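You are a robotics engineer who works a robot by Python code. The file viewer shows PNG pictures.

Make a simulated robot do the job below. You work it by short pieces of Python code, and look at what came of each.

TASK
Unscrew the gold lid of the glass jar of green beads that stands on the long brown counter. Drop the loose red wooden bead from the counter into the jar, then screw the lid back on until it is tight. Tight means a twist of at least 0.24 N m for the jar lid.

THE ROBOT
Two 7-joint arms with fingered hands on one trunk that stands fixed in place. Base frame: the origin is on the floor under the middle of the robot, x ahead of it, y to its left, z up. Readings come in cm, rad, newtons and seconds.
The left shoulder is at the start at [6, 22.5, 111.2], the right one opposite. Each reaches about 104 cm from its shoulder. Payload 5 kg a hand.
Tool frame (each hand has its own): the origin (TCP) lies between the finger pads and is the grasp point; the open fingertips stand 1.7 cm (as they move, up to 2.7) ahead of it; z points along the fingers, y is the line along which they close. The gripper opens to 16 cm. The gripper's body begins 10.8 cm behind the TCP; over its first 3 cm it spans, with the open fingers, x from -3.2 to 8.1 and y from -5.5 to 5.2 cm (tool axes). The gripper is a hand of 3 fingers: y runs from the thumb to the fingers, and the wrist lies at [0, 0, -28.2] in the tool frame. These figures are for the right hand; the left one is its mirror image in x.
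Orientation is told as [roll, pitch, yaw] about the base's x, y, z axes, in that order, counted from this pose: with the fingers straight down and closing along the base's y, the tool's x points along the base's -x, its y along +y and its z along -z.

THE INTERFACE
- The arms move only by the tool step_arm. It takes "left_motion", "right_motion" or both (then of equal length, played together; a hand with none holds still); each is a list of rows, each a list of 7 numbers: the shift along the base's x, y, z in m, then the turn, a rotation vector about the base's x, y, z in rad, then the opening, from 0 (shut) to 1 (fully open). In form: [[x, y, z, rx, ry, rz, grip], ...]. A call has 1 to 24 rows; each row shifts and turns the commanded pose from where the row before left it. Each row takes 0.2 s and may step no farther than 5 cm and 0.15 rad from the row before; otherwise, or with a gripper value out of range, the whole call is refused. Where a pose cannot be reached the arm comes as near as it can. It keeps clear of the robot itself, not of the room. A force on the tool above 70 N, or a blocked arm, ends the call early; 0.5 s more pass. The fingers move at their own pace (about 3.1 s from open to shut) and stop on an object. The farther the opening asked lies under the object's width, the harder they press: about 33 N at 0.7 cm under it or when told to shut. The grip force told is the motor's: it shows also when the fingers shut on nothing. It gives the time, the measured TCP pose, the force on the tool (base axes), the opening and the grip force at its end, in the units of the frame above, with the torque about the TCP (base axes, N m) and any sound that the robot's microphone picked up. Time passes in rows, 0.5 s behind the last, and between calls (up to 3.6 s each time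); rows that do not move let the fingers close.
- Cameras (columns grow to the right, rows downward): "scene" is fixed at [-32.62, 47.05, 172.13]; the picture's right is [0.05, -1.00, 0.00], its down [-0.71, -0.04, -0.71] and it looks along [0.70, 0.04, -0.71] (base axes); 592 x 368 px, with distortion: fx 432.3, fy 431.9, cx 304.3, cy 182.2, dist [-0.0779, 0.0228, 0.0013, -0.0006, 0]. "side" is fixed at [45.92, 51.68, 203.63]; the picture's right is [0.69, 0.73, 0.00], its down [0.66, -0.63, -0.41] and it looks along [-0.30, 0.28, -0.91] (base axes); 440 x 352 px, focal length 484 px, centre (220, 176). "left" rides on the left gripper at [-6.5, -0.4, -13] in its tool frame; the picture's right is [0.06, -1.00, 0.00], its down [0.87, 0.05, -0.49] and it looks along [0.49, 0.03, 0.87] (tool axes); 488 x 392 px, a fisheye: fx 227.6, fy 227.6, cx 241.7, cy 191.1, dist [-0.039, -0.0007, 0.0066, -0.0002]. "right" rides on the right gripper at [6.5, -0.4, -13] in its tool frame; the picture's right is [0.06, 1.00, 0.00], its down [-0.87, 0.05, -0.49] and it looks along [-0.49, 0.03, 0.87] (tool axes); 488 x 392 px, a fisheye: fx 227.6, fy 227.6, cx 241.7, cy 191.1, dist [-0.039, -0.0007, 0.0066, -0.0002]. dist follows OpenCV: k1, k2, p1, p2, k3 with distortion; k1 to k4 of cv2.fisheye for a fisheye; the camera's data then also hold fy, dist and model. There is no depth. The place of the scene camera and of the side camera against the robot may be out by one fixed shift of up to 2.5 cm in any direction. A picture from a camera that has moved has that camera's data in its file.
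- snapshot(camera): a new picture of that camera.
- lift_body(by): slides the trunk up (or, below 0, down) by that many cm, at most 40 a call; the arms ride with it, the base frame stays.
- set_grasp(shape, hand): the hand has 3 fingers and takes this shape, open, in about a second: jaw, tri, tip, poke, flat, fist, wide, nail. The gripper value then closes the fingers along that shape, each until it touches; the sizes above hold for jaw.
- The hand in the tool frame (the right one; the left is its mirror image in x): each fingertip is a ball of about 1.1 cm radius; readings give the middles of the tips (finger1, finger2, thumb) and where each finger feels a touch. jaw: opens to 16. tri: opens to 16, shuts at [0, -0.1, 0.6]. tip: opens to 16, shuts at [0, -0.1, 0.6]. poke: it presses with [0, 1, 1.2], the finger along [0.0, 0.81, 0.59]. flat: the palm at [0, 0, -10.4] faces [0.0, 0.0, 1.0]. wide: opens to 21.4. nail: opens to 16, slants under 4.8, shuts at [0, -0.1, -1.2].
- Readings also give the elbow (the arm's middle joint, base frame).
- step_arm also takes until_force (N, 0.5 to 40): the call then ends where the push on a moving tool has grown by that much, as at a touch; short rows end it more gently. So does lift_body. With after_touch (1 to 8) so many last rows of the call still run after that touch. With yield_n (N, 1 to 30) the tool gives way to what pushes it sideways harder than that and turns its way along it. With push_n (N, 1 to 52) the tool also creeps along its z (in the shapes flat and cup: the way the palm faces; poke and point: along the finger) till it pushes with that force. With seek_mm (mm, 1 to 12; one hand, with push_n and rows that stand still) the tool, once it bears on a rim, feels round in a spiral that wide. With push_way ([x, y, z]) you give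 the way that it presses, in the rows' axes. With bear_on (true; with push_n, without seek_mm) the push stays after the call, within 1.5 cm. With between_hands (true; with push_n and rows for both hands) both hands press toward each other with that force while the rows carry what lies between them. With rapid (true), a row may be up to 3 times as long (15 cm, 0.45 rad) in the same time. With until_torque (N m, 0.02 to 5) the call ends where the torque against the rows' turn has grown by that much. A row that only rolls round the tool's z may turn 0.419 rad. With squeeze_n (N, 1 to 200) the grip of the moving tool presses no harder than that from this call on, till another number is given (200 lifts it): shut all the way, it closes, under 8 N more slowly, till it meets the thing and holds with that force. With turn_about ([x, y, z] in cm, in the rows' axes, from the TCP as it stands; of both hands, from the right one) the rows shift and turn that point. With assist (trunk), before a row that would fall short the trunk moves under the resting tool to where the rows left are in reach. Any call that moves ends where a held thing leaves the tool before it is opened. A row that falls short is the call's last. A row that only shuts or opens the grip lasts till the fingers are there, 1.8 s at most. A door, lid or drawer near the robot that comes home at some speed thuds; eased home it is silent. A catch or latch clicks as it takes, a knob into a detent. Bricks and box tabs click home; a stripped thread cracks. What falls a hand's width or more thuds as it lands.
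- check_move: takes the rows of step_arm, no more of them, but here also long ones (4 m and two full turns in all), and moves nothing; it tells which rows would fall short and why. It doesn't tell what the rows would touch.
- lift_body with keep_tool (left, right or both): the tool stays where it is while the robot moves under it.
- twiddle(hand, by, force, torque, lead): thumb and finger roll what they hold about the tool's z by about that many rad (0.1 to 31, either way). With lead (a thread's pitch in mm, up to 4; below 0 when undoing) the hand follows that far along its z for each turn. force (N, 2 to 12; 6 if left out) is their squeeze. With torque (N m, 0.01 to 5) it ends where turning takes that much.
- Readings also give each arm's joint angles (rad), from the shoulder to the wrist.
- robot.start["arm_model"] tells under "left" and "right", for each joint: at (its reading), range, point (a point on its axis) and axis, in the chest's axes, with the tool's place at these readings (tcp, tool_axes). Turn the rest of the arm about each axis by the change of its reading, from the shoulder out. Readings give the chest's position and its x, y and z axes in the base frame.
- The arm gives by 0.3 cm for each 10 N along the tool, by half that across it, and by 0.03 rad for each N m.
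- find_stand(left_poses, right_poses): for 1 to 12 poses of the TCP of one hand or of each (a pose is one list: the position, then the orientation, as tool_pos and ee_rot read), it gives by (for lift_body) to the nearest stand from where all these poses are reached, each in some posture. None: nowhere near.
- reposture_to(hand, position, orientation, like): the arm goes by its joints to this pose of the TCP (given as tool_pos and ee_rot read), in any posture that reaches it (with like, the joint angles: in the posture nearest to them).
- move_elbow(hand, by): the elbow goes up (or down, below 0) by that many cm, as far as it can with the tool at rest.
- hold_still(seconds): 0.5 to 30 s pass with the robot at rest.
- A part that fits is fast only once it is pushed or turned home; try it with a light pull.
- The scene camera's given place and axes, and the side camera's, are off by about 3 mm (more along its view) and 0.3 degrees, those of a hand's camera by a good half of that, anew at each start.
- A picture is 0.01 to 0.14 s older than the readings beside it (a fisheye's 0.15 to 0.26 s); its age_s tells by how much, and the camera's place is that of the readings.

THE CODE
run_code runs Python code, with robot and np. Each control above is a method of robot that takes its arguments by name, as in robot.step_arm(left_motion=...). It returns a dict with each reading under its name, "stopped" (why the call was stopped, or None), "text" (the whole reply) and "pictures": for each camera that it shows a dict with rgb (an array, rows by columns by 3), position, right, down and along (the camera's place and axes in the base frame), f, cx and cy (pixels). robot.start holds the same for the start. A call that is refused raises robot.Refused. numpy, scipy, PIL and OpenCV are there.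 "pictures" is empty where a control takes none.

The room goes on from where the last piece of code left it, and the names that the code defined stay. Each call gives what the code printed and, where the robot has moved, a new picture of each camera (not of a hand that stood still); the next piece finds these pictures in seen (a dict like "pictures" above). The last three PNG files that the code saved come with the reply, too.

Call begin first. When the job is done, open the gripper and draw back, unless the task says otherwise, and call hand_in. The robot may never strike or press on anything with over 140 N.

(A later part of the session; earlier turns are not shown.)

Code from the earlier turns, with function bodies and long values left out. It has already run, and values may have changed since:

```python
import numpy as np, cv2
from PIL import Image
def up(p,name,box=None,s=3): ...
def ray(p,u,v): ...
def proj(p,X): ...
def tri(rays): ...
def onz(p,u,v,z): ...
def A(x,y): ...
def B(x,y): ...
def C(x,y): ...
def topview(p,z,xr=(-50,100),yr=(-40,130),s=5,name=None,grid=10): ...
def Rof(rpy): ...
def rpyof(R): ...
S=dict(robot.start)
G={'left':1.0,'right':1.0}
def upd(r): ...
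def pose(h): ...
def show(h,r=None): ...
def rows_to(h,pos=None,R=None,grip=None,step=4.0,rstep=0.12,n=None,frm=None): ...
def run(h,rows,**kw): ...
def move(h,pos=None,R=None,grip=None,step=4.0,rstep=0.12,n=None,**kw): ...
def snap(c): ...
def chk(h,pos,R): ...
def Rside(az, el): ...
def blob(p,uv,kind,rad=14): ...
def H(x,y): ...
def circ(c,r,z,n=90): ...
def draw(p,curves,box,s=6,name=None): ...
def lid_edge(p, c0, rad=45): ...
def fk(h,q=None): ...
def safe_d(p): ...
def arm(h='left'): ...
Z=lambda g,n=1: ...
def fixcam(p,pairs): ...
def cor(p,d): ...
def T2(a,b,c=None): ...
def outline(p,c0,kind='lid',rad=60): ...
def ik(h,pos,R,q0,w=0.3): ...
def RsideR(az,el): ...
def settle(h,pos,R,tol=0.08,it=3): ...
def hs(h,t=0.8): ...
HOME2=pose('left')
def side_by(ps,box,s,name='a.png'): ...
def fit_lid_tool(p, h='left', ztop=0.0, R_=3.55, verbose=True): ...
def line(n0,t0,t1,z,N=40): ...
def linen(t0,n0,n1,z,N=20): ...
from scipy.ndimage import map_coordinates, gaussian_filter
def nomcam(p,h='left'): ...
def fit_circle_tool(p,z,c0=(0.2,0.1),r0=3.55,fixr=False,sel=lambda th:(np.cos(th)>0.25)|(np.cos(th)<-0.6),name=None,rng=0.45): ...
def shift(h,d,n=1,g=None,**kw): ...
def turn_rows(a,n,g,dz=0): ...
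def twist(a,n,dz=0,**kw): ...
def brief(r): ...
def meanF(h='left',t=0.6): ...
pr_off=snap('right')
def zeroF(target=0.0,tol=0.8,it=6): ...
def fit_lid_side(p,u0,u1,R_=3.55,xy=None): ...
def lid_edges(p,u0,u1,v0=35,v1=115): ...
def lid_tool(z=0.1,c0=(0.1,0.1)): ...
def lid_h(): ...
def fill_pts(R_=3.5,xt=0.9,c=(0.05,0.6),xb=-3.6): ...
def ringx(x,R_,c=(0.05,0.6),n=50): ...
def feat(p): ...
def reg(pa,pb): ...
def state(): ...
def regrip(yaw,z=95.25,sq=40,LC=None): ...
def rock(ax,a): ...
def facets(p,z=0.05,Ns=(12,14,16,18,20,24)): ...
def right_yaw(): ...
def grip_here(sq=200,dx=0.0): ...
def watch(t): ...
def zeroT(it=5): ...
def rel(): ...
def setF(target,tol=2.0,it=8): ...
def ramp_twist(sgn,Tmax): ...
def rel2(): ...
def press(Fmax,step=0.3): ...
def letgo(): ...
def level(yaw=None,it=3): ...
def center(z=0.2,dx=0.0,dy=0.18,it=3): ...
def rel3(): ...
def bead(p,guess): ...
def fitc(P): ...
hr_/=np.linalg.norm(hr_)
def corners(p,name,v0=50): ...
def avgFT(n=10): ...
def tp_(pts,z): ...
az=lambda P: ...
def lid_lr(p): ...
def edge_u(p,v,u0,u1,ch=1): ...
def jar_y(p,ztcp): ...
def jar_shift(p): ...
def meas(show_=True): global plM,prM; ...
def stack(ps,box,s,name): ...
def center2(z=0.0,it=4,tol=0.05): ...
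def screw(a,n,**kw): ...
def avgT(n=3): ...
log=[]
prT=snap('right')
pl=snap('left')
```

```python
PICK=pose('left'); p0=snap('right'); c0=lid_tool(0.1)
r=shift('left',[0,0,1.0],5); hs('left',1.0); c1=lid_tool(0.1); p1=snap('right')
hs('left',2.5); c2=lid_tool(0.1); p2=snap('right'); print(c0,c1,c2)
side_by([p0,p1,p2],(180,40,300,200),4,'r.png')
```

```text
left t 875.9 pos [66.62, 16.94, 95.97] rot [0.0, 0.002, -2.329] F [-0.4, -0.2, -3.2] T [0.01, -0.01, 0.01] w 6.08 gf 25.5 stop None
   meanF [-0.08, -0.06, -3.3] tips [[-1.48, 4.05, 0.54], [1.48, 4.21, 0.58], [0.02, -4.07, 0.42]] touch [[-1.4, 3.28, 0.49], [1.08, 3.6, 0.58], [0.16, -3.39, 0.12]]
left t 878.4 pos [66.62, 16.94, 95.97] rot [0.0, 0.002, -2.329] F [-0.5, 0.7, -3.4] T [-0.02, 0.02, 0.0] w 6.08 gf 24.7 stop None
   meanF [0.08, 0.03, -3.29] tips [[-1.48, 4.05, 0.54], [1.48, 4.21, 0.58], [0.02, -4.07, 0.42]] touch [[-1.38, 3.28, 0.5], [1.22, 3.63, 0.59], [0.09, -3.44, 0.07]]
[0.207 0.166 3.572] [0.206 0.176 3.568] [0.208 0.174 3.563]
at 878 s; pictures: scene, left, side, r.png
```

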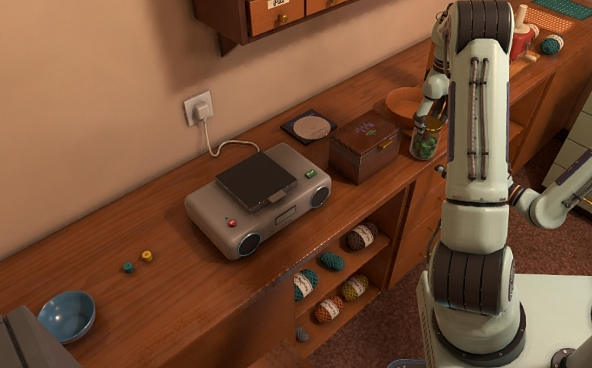

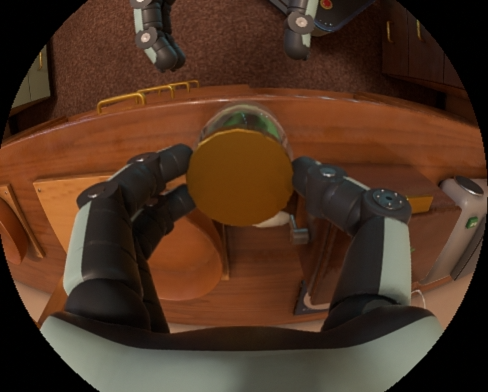

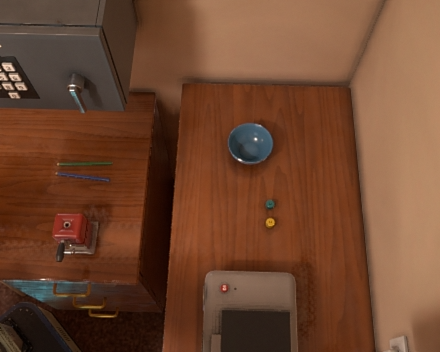

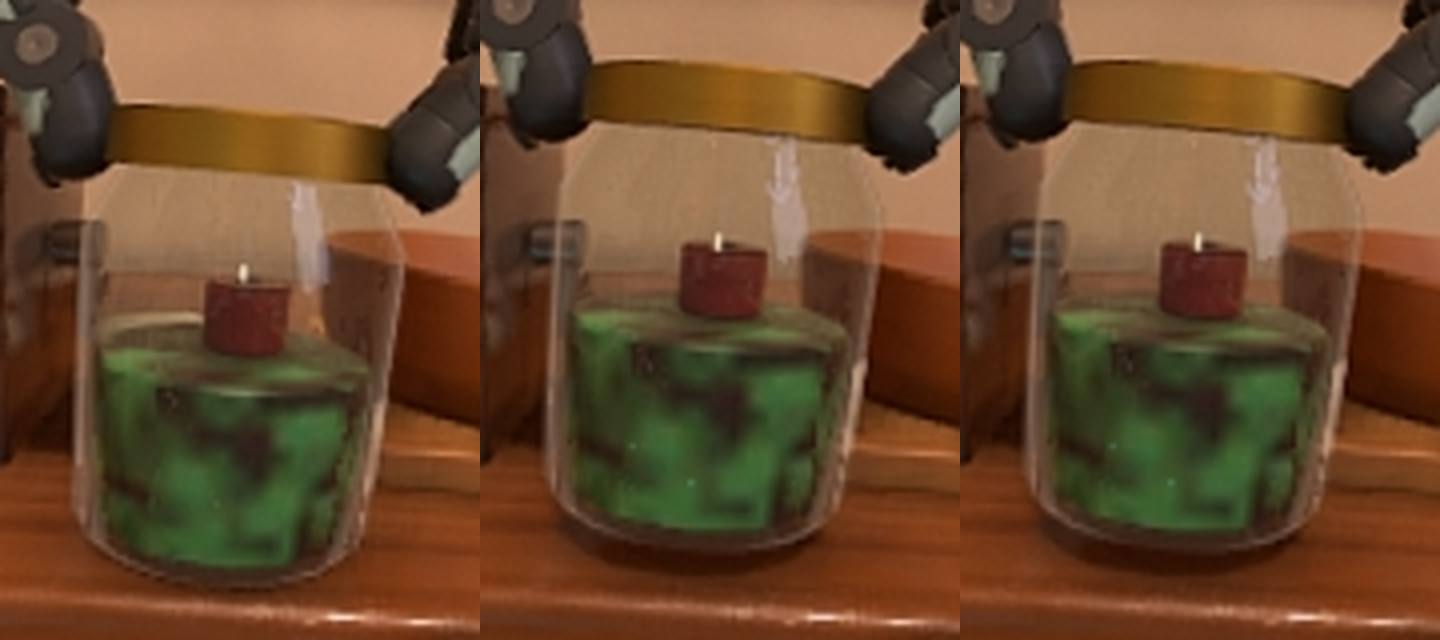

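```python
yawH=-2.33+1.97; RH=Rof([0,0,yawH]); TH=np.array([15.5,84.8,0])-RH@np.array([0.05,0.19,0]); print(TH)
r=move('left',[66.6,16.9,113],Rof([0,0,-2.33]),step=1.5); hs('left',0.5); print(lid_tool(0.1)); arm()
rows=rows_to('left',[41.5,52,113],Rof([0,0,-1.35]),n=1)+rows_to('left',[TH[0],TH[1],113],RH,n=1,frm=(np.array([41.5,52,113]),Rof([0,0,-1.35])))+[[0,0,-0.18,0,0,0,0]]
ck=robot.check_move(left_motion=[list(map(float,x)) for x in rows]); print(ck['text'])
if 'every row is in reach' in ck['text']:
    r=move('left',[41.5,52,113],Rof([0,0,-1.35]),step=2.0)
    if not r['stopped']: r=move('left',[TH[0],TH[1],113],RH,step=2.0)
    hs('left',0.8); arm(); print(lid_tool(0.1))
```

```text
[15.47986274 84.60456589  0.        ]
left t 881.2 pos [66.75, 16.98, 112.96] rot [0.0, 0.004, -2.331] F [0.6, 0.0, -3.1] T [0.02, 0.05, 0.01] w 6.08 gf 25.3 stop None
left t 881.8 pos [66.75, 16.98, 112.92] rot [0.0, 0.002, -2.329] F [-0.3, 0.2, -2.8] T [0.02, -0.02, -0.01] w 6.08 gf 24.6 stop None
   meanF [0.08, -0.14, -3.01] tips [[-1.48, 4.05, 0.54], [1.48, 4.21, 0.58], [0.02, -4.07, 0.42]] touch [[-1.4, 3.27, 0.48], [1.11, 3.62, 0.59], [0.14, -3.31, 0.11]]
[0.219 0.152 3.566]
  q [-0.445, 0.667, -0.361, 1.133, -0.654, 1.716, -1.11] elbow [31.81, 22.43, 142.3] safe_d 70.1 chest [0.03, 0.05, 111.08]
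every row is in reach
left fingertips at the last pose, as now bent (base frame): [[18.3, 87.8, 94.5], [15.5, 89.0, 94.5], [14.0, 80.8, 94.7]]
left t 886.7 pos [41.41, 52.02, 113.09] rot [0.004, -0.004, -1.357] F [-0.4, -0.5, -2.3] T [-0.03, 0.04, 0.04] w 6.05 gf 25.2 stop None
left t 892.4 pos [15.6, 84.44, 113.18] rot [0.0, 0.001, -0.354] F [-0.3, 0.1, -2.9] T [0.0, -0.02, -0.02] w 6.06 gf 24.7 stop None
left t 893.2 pos [15.59, 84.44, 113.17] rot [0.0, 0.001, -0.354] F [0.1, 0.0, -3.5] T [-0.02, -0.02, 0.04] w 6.06 gf 25.0 stop None
   meanF [0.0, 0.27, -3.1] tips [[-1.48, 4.05, 0.54], [1.54, 4.12, 0.62], [-0.02, -4.23, 0.53]] touch [[-1.36, 3.22, 0.45], [1.09, 3.48, 0.48], [0.09, -3.4, 0.22]]
  q [0.749, 0.435, -1.082, 1.028, -0.154, 1.847, -1.028] elbow [17.27, 48.98, 139.35] safe_d 41.3 chest [0.01, 0.09, 111.02]
[0.225 0.053 3.583]
at 893 s; pictures: scene, left, side
```

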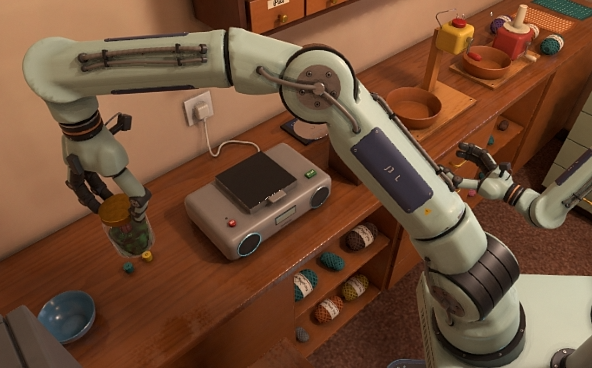

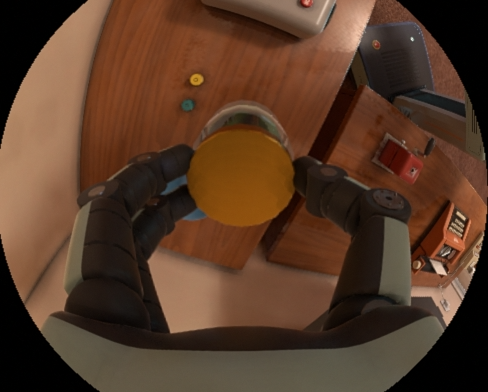

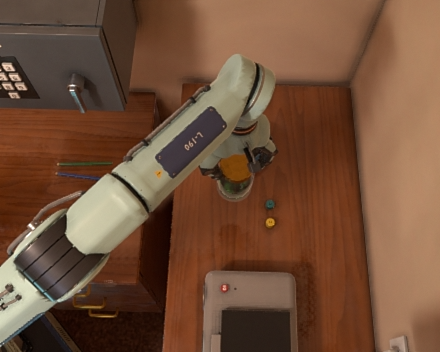

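```python
r=move('left',[TH[0],TH[1]+0.1,96.6],RH,step=1.6); hs('left',0.6)
r=shift('left',[0,0,-2.0],12,until_force=3.0); brief(r); hs('left',0.8)
print(zeroF(0.3)); print(lid_tool(0.1))
```

```text
left t 895.8 pos [15.47, 84.66, 96.6] rot [-0.002, 0.001, -0.354] F [0.1, -0.1, -3.5] T [-0.04, -0.05, -0.01] w 6.06 gf 24.6 stop None
left t 896.5 pos [15.42, 84.85, 96.49] rot [0.0, 0.001, -0.354] F [-0.2, 0.0, -3.4] T [0.01, 0.0, -0.04] w 6.06 gf 25.3 stop None
   meanF [-0.27, -0.16, -3.18] tips [[-1.48, 4.05, 0.54], [1.54, 4.12, 0.62], [-0.02, -4.23, 0.53]] touch [[-1.47, 3.22, 0.41], [1.14, 3.45, 0.52], [0.04, -3.35, 0.18]]
yaw -0.354 z 94.99 q7 -0.94 LF [0.1, -0.3, -1.7] LT [0.01, -0.03, 0.0] RF [-0.4, -0.2, 0.7] RT [-0.01, 0.01, -0.02] w 6.06 9.27 stopped in row 11 (left hand): the force on the tool changed by as much as was asked; the commanded pose now lies on the row's line, as far along as the tool got []
left t 900.1 pos [15.5, 84.65, 95.0] rot [0.0, 0.001, -0.354] F [0.6, 0.5, -2.1] T [0.0, -0.01, -0.04] w 6.06 gf 25.3 stop None
   meanF [-0.17, -0.44, -2.26] tips [[-1.5, 3.99, 0.57], [1.54, 4.12, 0.62], [-0.02, -4.23, 0.53]] touch [[-1.41, 3.2, 0.5], [1.09, 3.54, 0.49], [-0.02, -3.41, 0.21]]
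[-0.1  -1.24 -0.32]
[0.223 0.062 3.574]
at 903 s; pictures: scene, left, side
```

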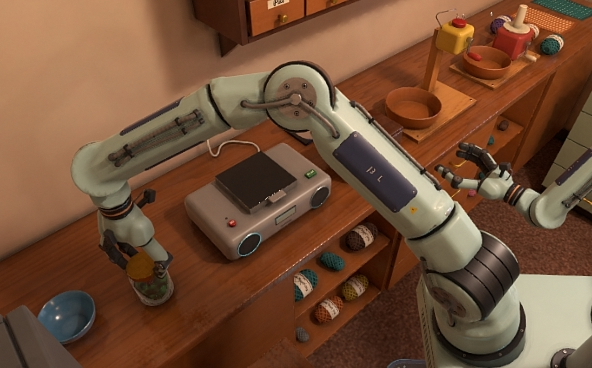

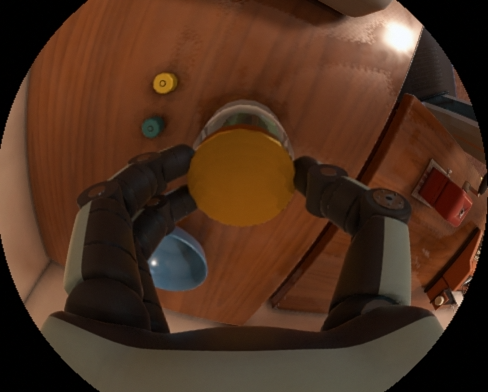

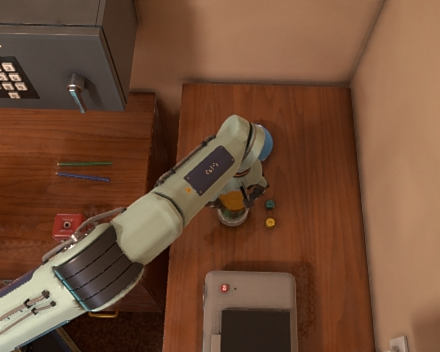

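```python
run('left',Z(0.3,2),squeeze_n=6); run('left',Z(0.3,2),squeeze_n=2)
r=run('left',Z(0.44,1)+Z(0.62,1)); brief(r); hs('left',1.0); print(lid_tool(0.0))
r=shift('left',[0,0,4],3); r=shift('left',[0,0,11],4); hs('left',0.6)
plZ=snap('left')
r=move('left',[28,52,112],Rof([0,0,0]),step=3.5,grip=0.8); 
r=shift('right',-8*hr_+[0,0,2],4,g=0.8); hs('both',1.0); arm()
sc=snap('scene'); sd=snap('side'); s0=robot.start['pictures']
side_by([s0['scene'],sc],(20,200,220,360),4,'a.png'); side_by([s0['side'],sd],(170,100,340,300),4,'b.png')
up(plZ,'l.png',(120,20,360,220),4)
```

```text
yaw -0.354 z 95.02 q7 -0.94 LF [0.7, 0.4, 0.1] LT [-0.01, 0.01, 0.0] RF [0.3, -0.3, 0.0] RT [0.02, 0.0, -0.02] w 9.74 9.27 None []
left t 908.0 pos [15.53, 84.62, 95.02] rot [0.0, 0.001, -0.354] F [-0.5, 0.0, 0.3] T [-0.02, 0.01, -0.02] w 9.74 gf 0.2 stop None
   meanF [0.03, -0.03, 0.08] tips [[-1.59, 6.0, 0.71], [1.62, 5.99, 0.67], [0.04, -6.11, 0.47]] touch None
[ 0.065 -0.21   3.522]
left t 911.0 pos [15.51, 84.67, 109.75] rot [0.0, 0.001, -0.354] F [0.2, -0.4, 0.7] T [-0.02, -0.03, -0.01] w 9.75 gf 0.0 stop None
   meanF [0.11, 0.03, -0.14] tips [[-1.59, 6.0, 0.71], [1.62, 5.99, 0.67], [0.04, -6.11, 0.47]] touch None
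left t 913.7 pos [28.1, 52.09, 112.05] rot [-0.001, 0.001, -0.007] F [0.0, 1.1, 0.1] T [-0.01, -0.01, 0.01] w 12.73 gf 0.1 stop None
left t 916.0 pos [28.1, 52.05, 112.05] rot [-0.004, 0.0, -0.009] F [0.6, -0.4, -0.5] T [-0.02, -0.01, -0.04] w 12.73 gf 0.0 stop None
   meanF [0.18, -0.14, 0.24] tips [[-1.54, 7.39, 0.72], [1.53, 7.38, 0.73], [-0.07, -7.61, 0.45]] touch None
right t 916.0 pos [54.85, 3.97, 89.94] rot [-0.892, 1.561, 3.067] F [0.9, -0.5, -1.0] T [0.02, 0.01, 0.01] w 12.83 gf 0.1 stop None
   meanF [0.1, -0.14, 0.19] tips [[1.49, 7.41, 0.73], [-1.5, 7.35, 0.71], [-0.03, -7.63, 0.52]] touch None
  q [0.054, -0.319, -0.461, 2.016, -0.902, 1.506, 0.724] elbow [-3.38, 37.12, 147.53] safe_d 34.4 chest [0.06, 0.04, 111.1]
at 916 s; pictures: scene, right, left, side, a.png, b.png, l.png
```

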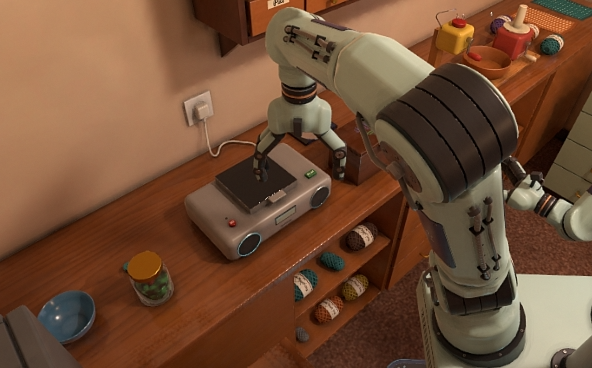

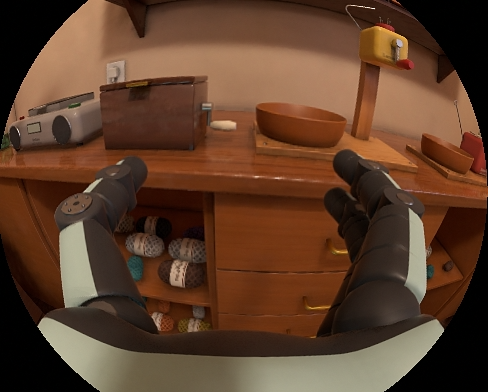

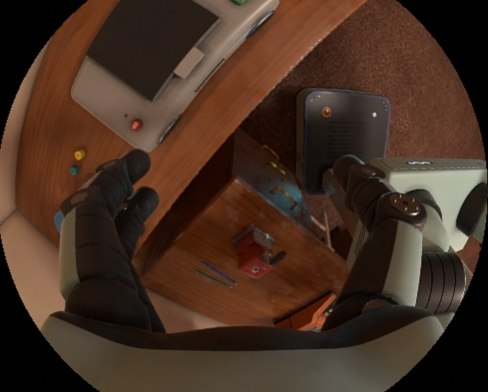

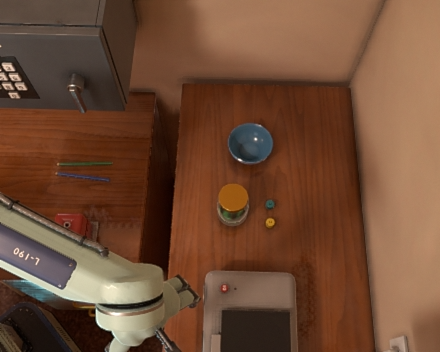

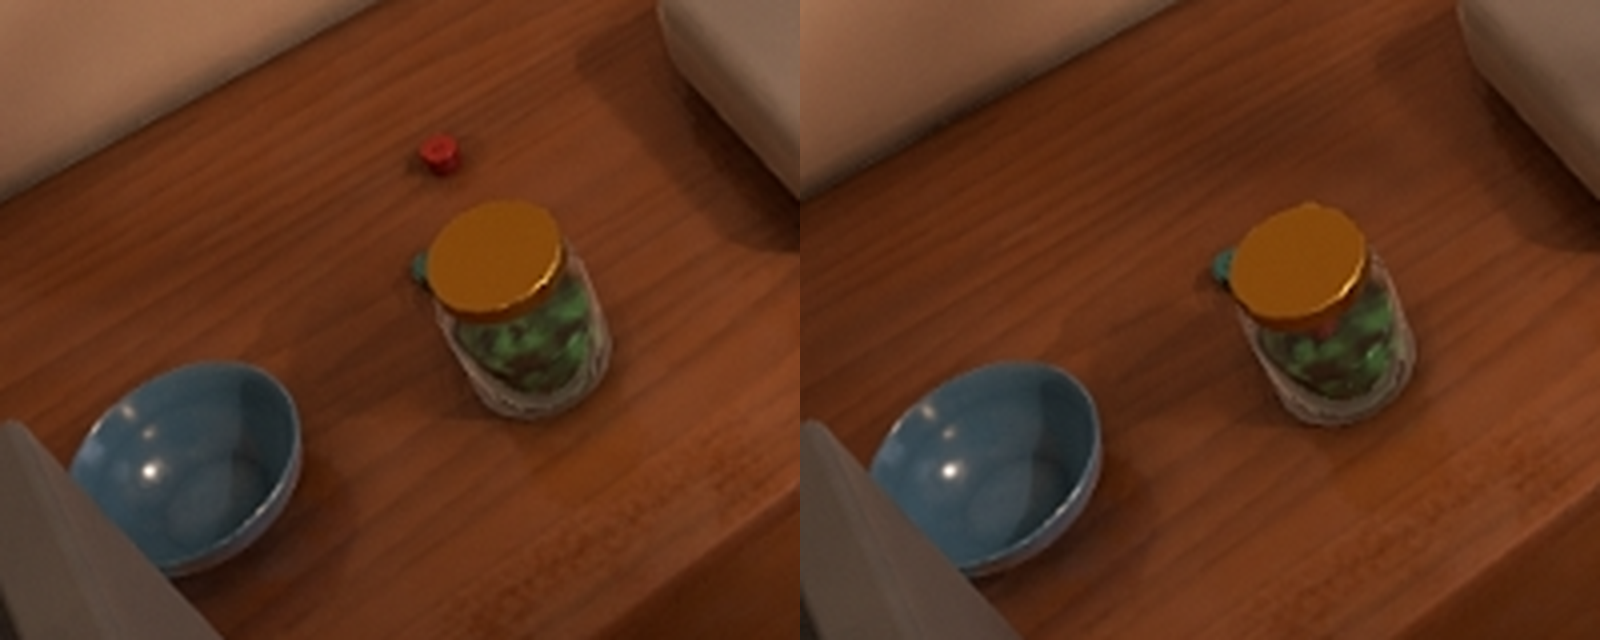

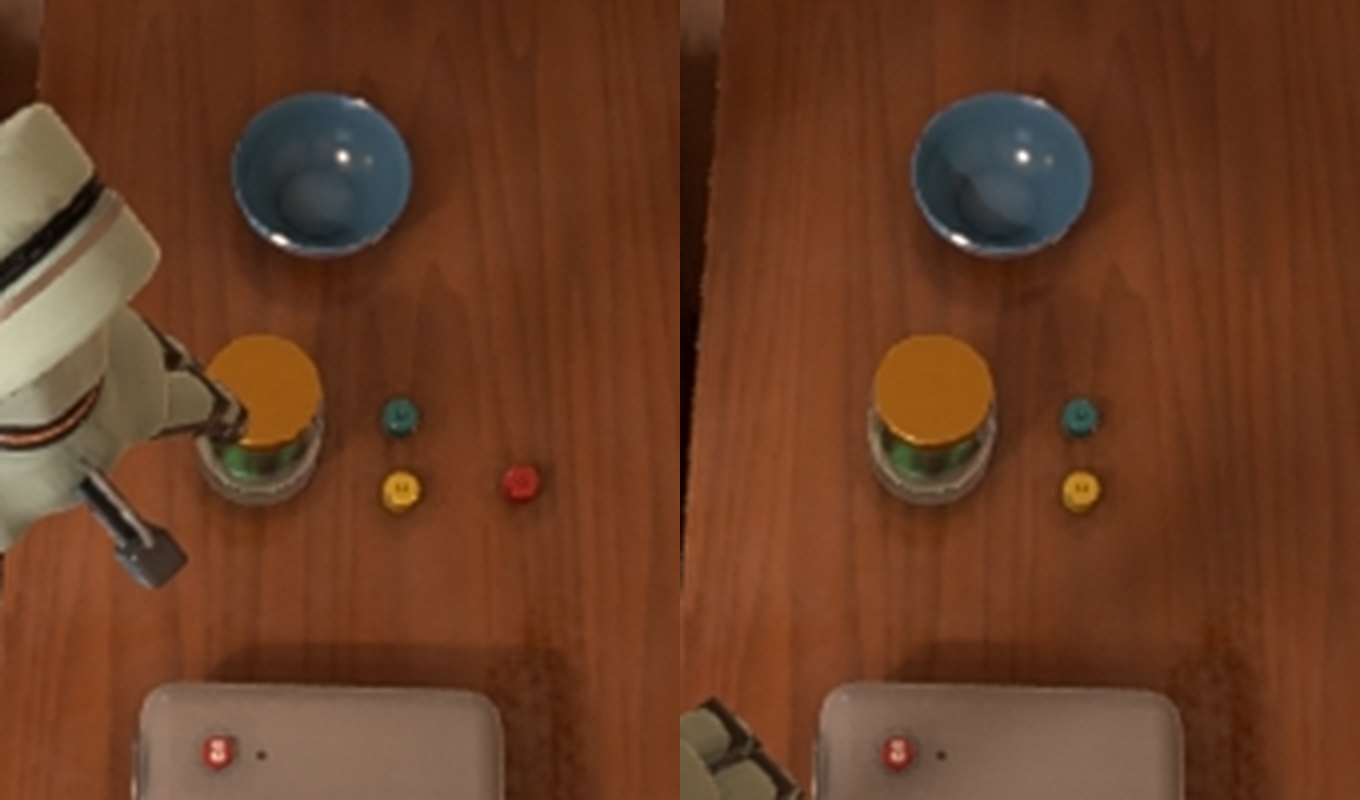

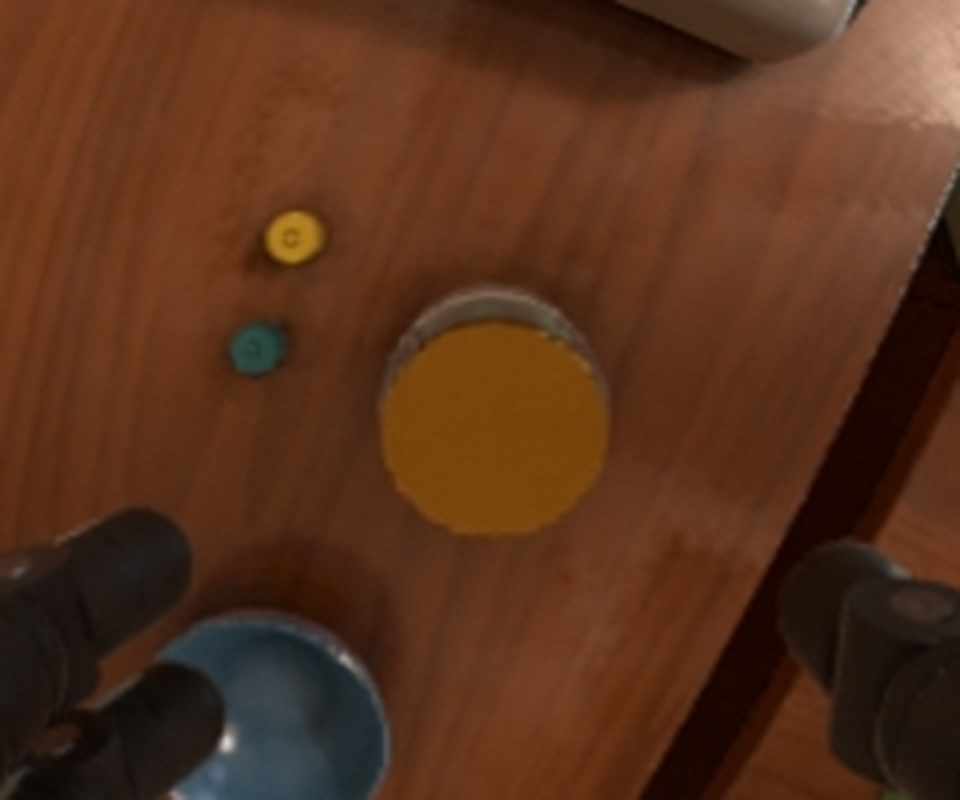

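```python
side_by([s0['scene'],sc],(122,250,182,312),12,'a.png')
def jarc(p,uv0):
    c,m=blob(p,uv0,'lid',24); return onz(p,*c,94.9)
ca=jarc(s0['scene'],(144,264)); cb=jarc(sc,(145,266)); print(ca,cb,np.linalg.norm(ca-cb))
def unwrap(p,c,th,zs,r=3.3):
    T,Zz=np.meshgrid(th,zs); X=np.stack([c[0]+r*np.cos(T),c[1]+r*np.sin(T),Zz],-1).reshape(-1,3); uv=proj(p,X)
    im=p['rgb'].astype(float); f=(im[...,1]-im[...,0])/(im.sum(2)+20)
    return map_coordinates(f,[uv[:,1],uv[:,0]],order=1).reshape(T.shape)
o=np.array(sc['position']); a0=np.arctan2(o[1]-ca[1],o[0]-ca[0])
th=np.linspace(-1.0,1.0,41); zs=np.linspace(88.5,85.0,12)
A=unwrap(s0['scene'],ca,a0+th,zs); B=unwrap(sc,cb,a0+th,zs)
for k in range(-20,21,2):
    a=A[:,max(0,-k):41-max(0,k)]; b=B[:,max(0,k):41-max(0,-k)]
    print(round(k*0.05,2),round(np.corrcoef(a.ravel(),b.ravel())[0,1],2),end=' | ')
im=np.vstack([A,np.zeros((1,41)),B]); im=(255*(im-im.min())/(im.max()-im.min())).astype(np.uint8)
Image.fromarray(im).resize((820,500),Image.BICUBIC).save('b.png')
```

```text
[18.40552512 84.42852409 94.9       ] [17.6831644  83.96698349 94.9       ] 0.8572191875368081
-1.0 0.03 | -0.9 0.02 | -0.8 0.03 | -0.7 0.08 | -0.6 0.17 | -0.5 0.28 | -0.4 0.42 | -0.3 0.6 | -0.2 0.77 | -0.1 0.85 | 0.0 0.82 | 0.1 0.7 | 0.2 0.55 | 0.3 0.4 | 0.4 0.25 | 0.5 0.11 | 0.6 -0.01 | 0.7 -0.07 | 0.8 -0.05 | 0.9 0.03 | 1.0 0.1 |
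at 916 s; pictures: a.png, b.png
```

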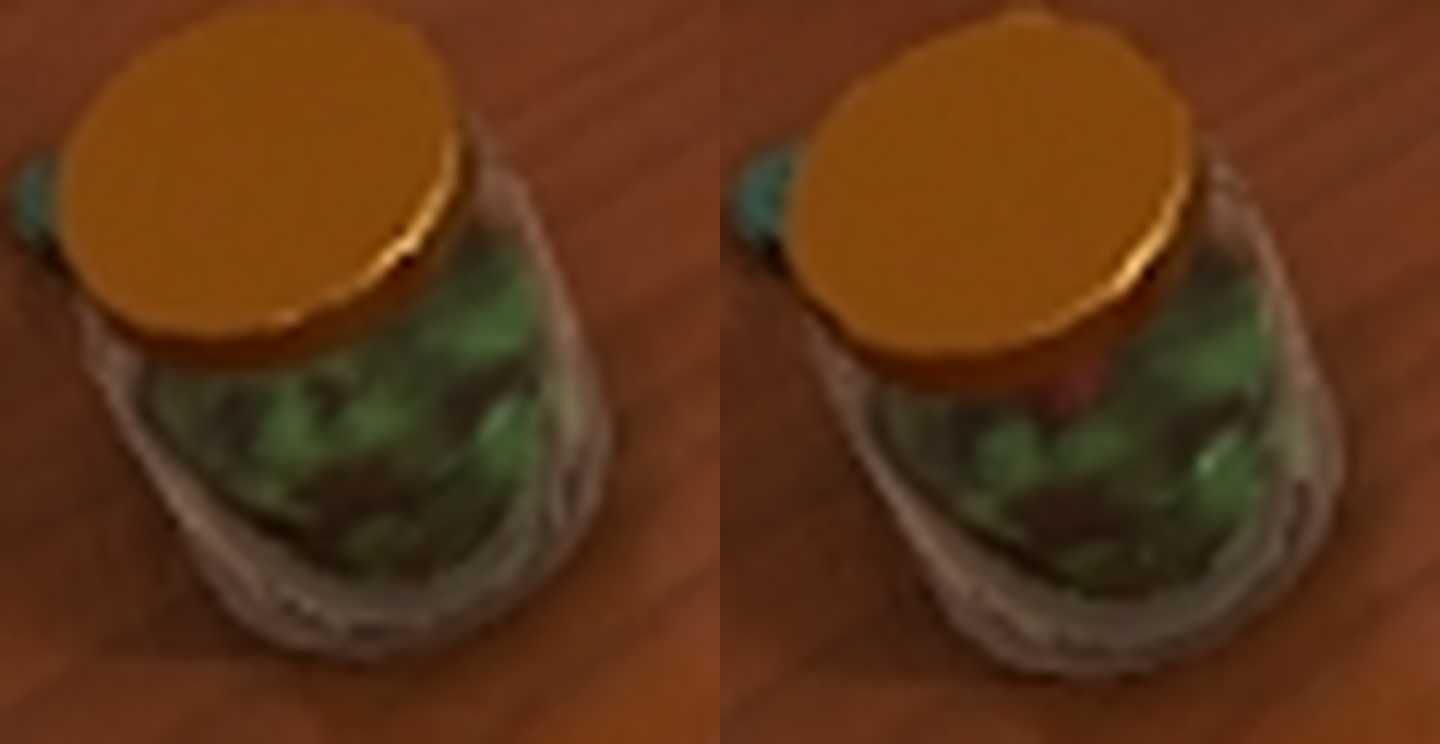

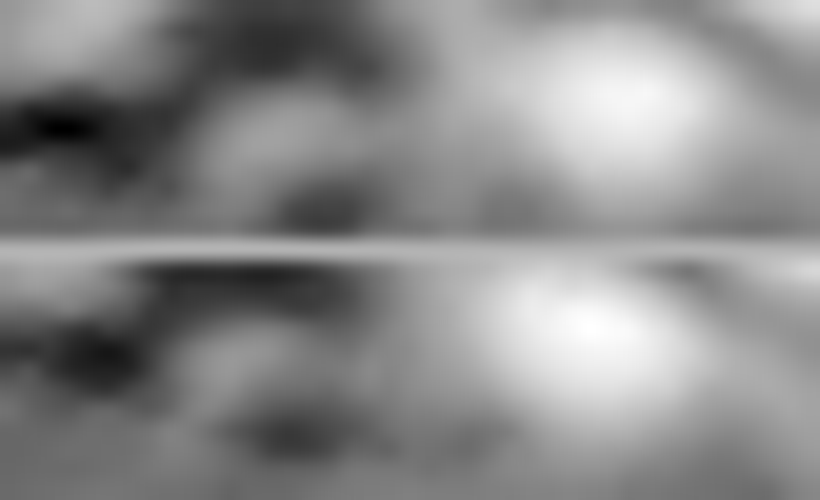

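Request:
hand_in()

```text
Handed in.
```

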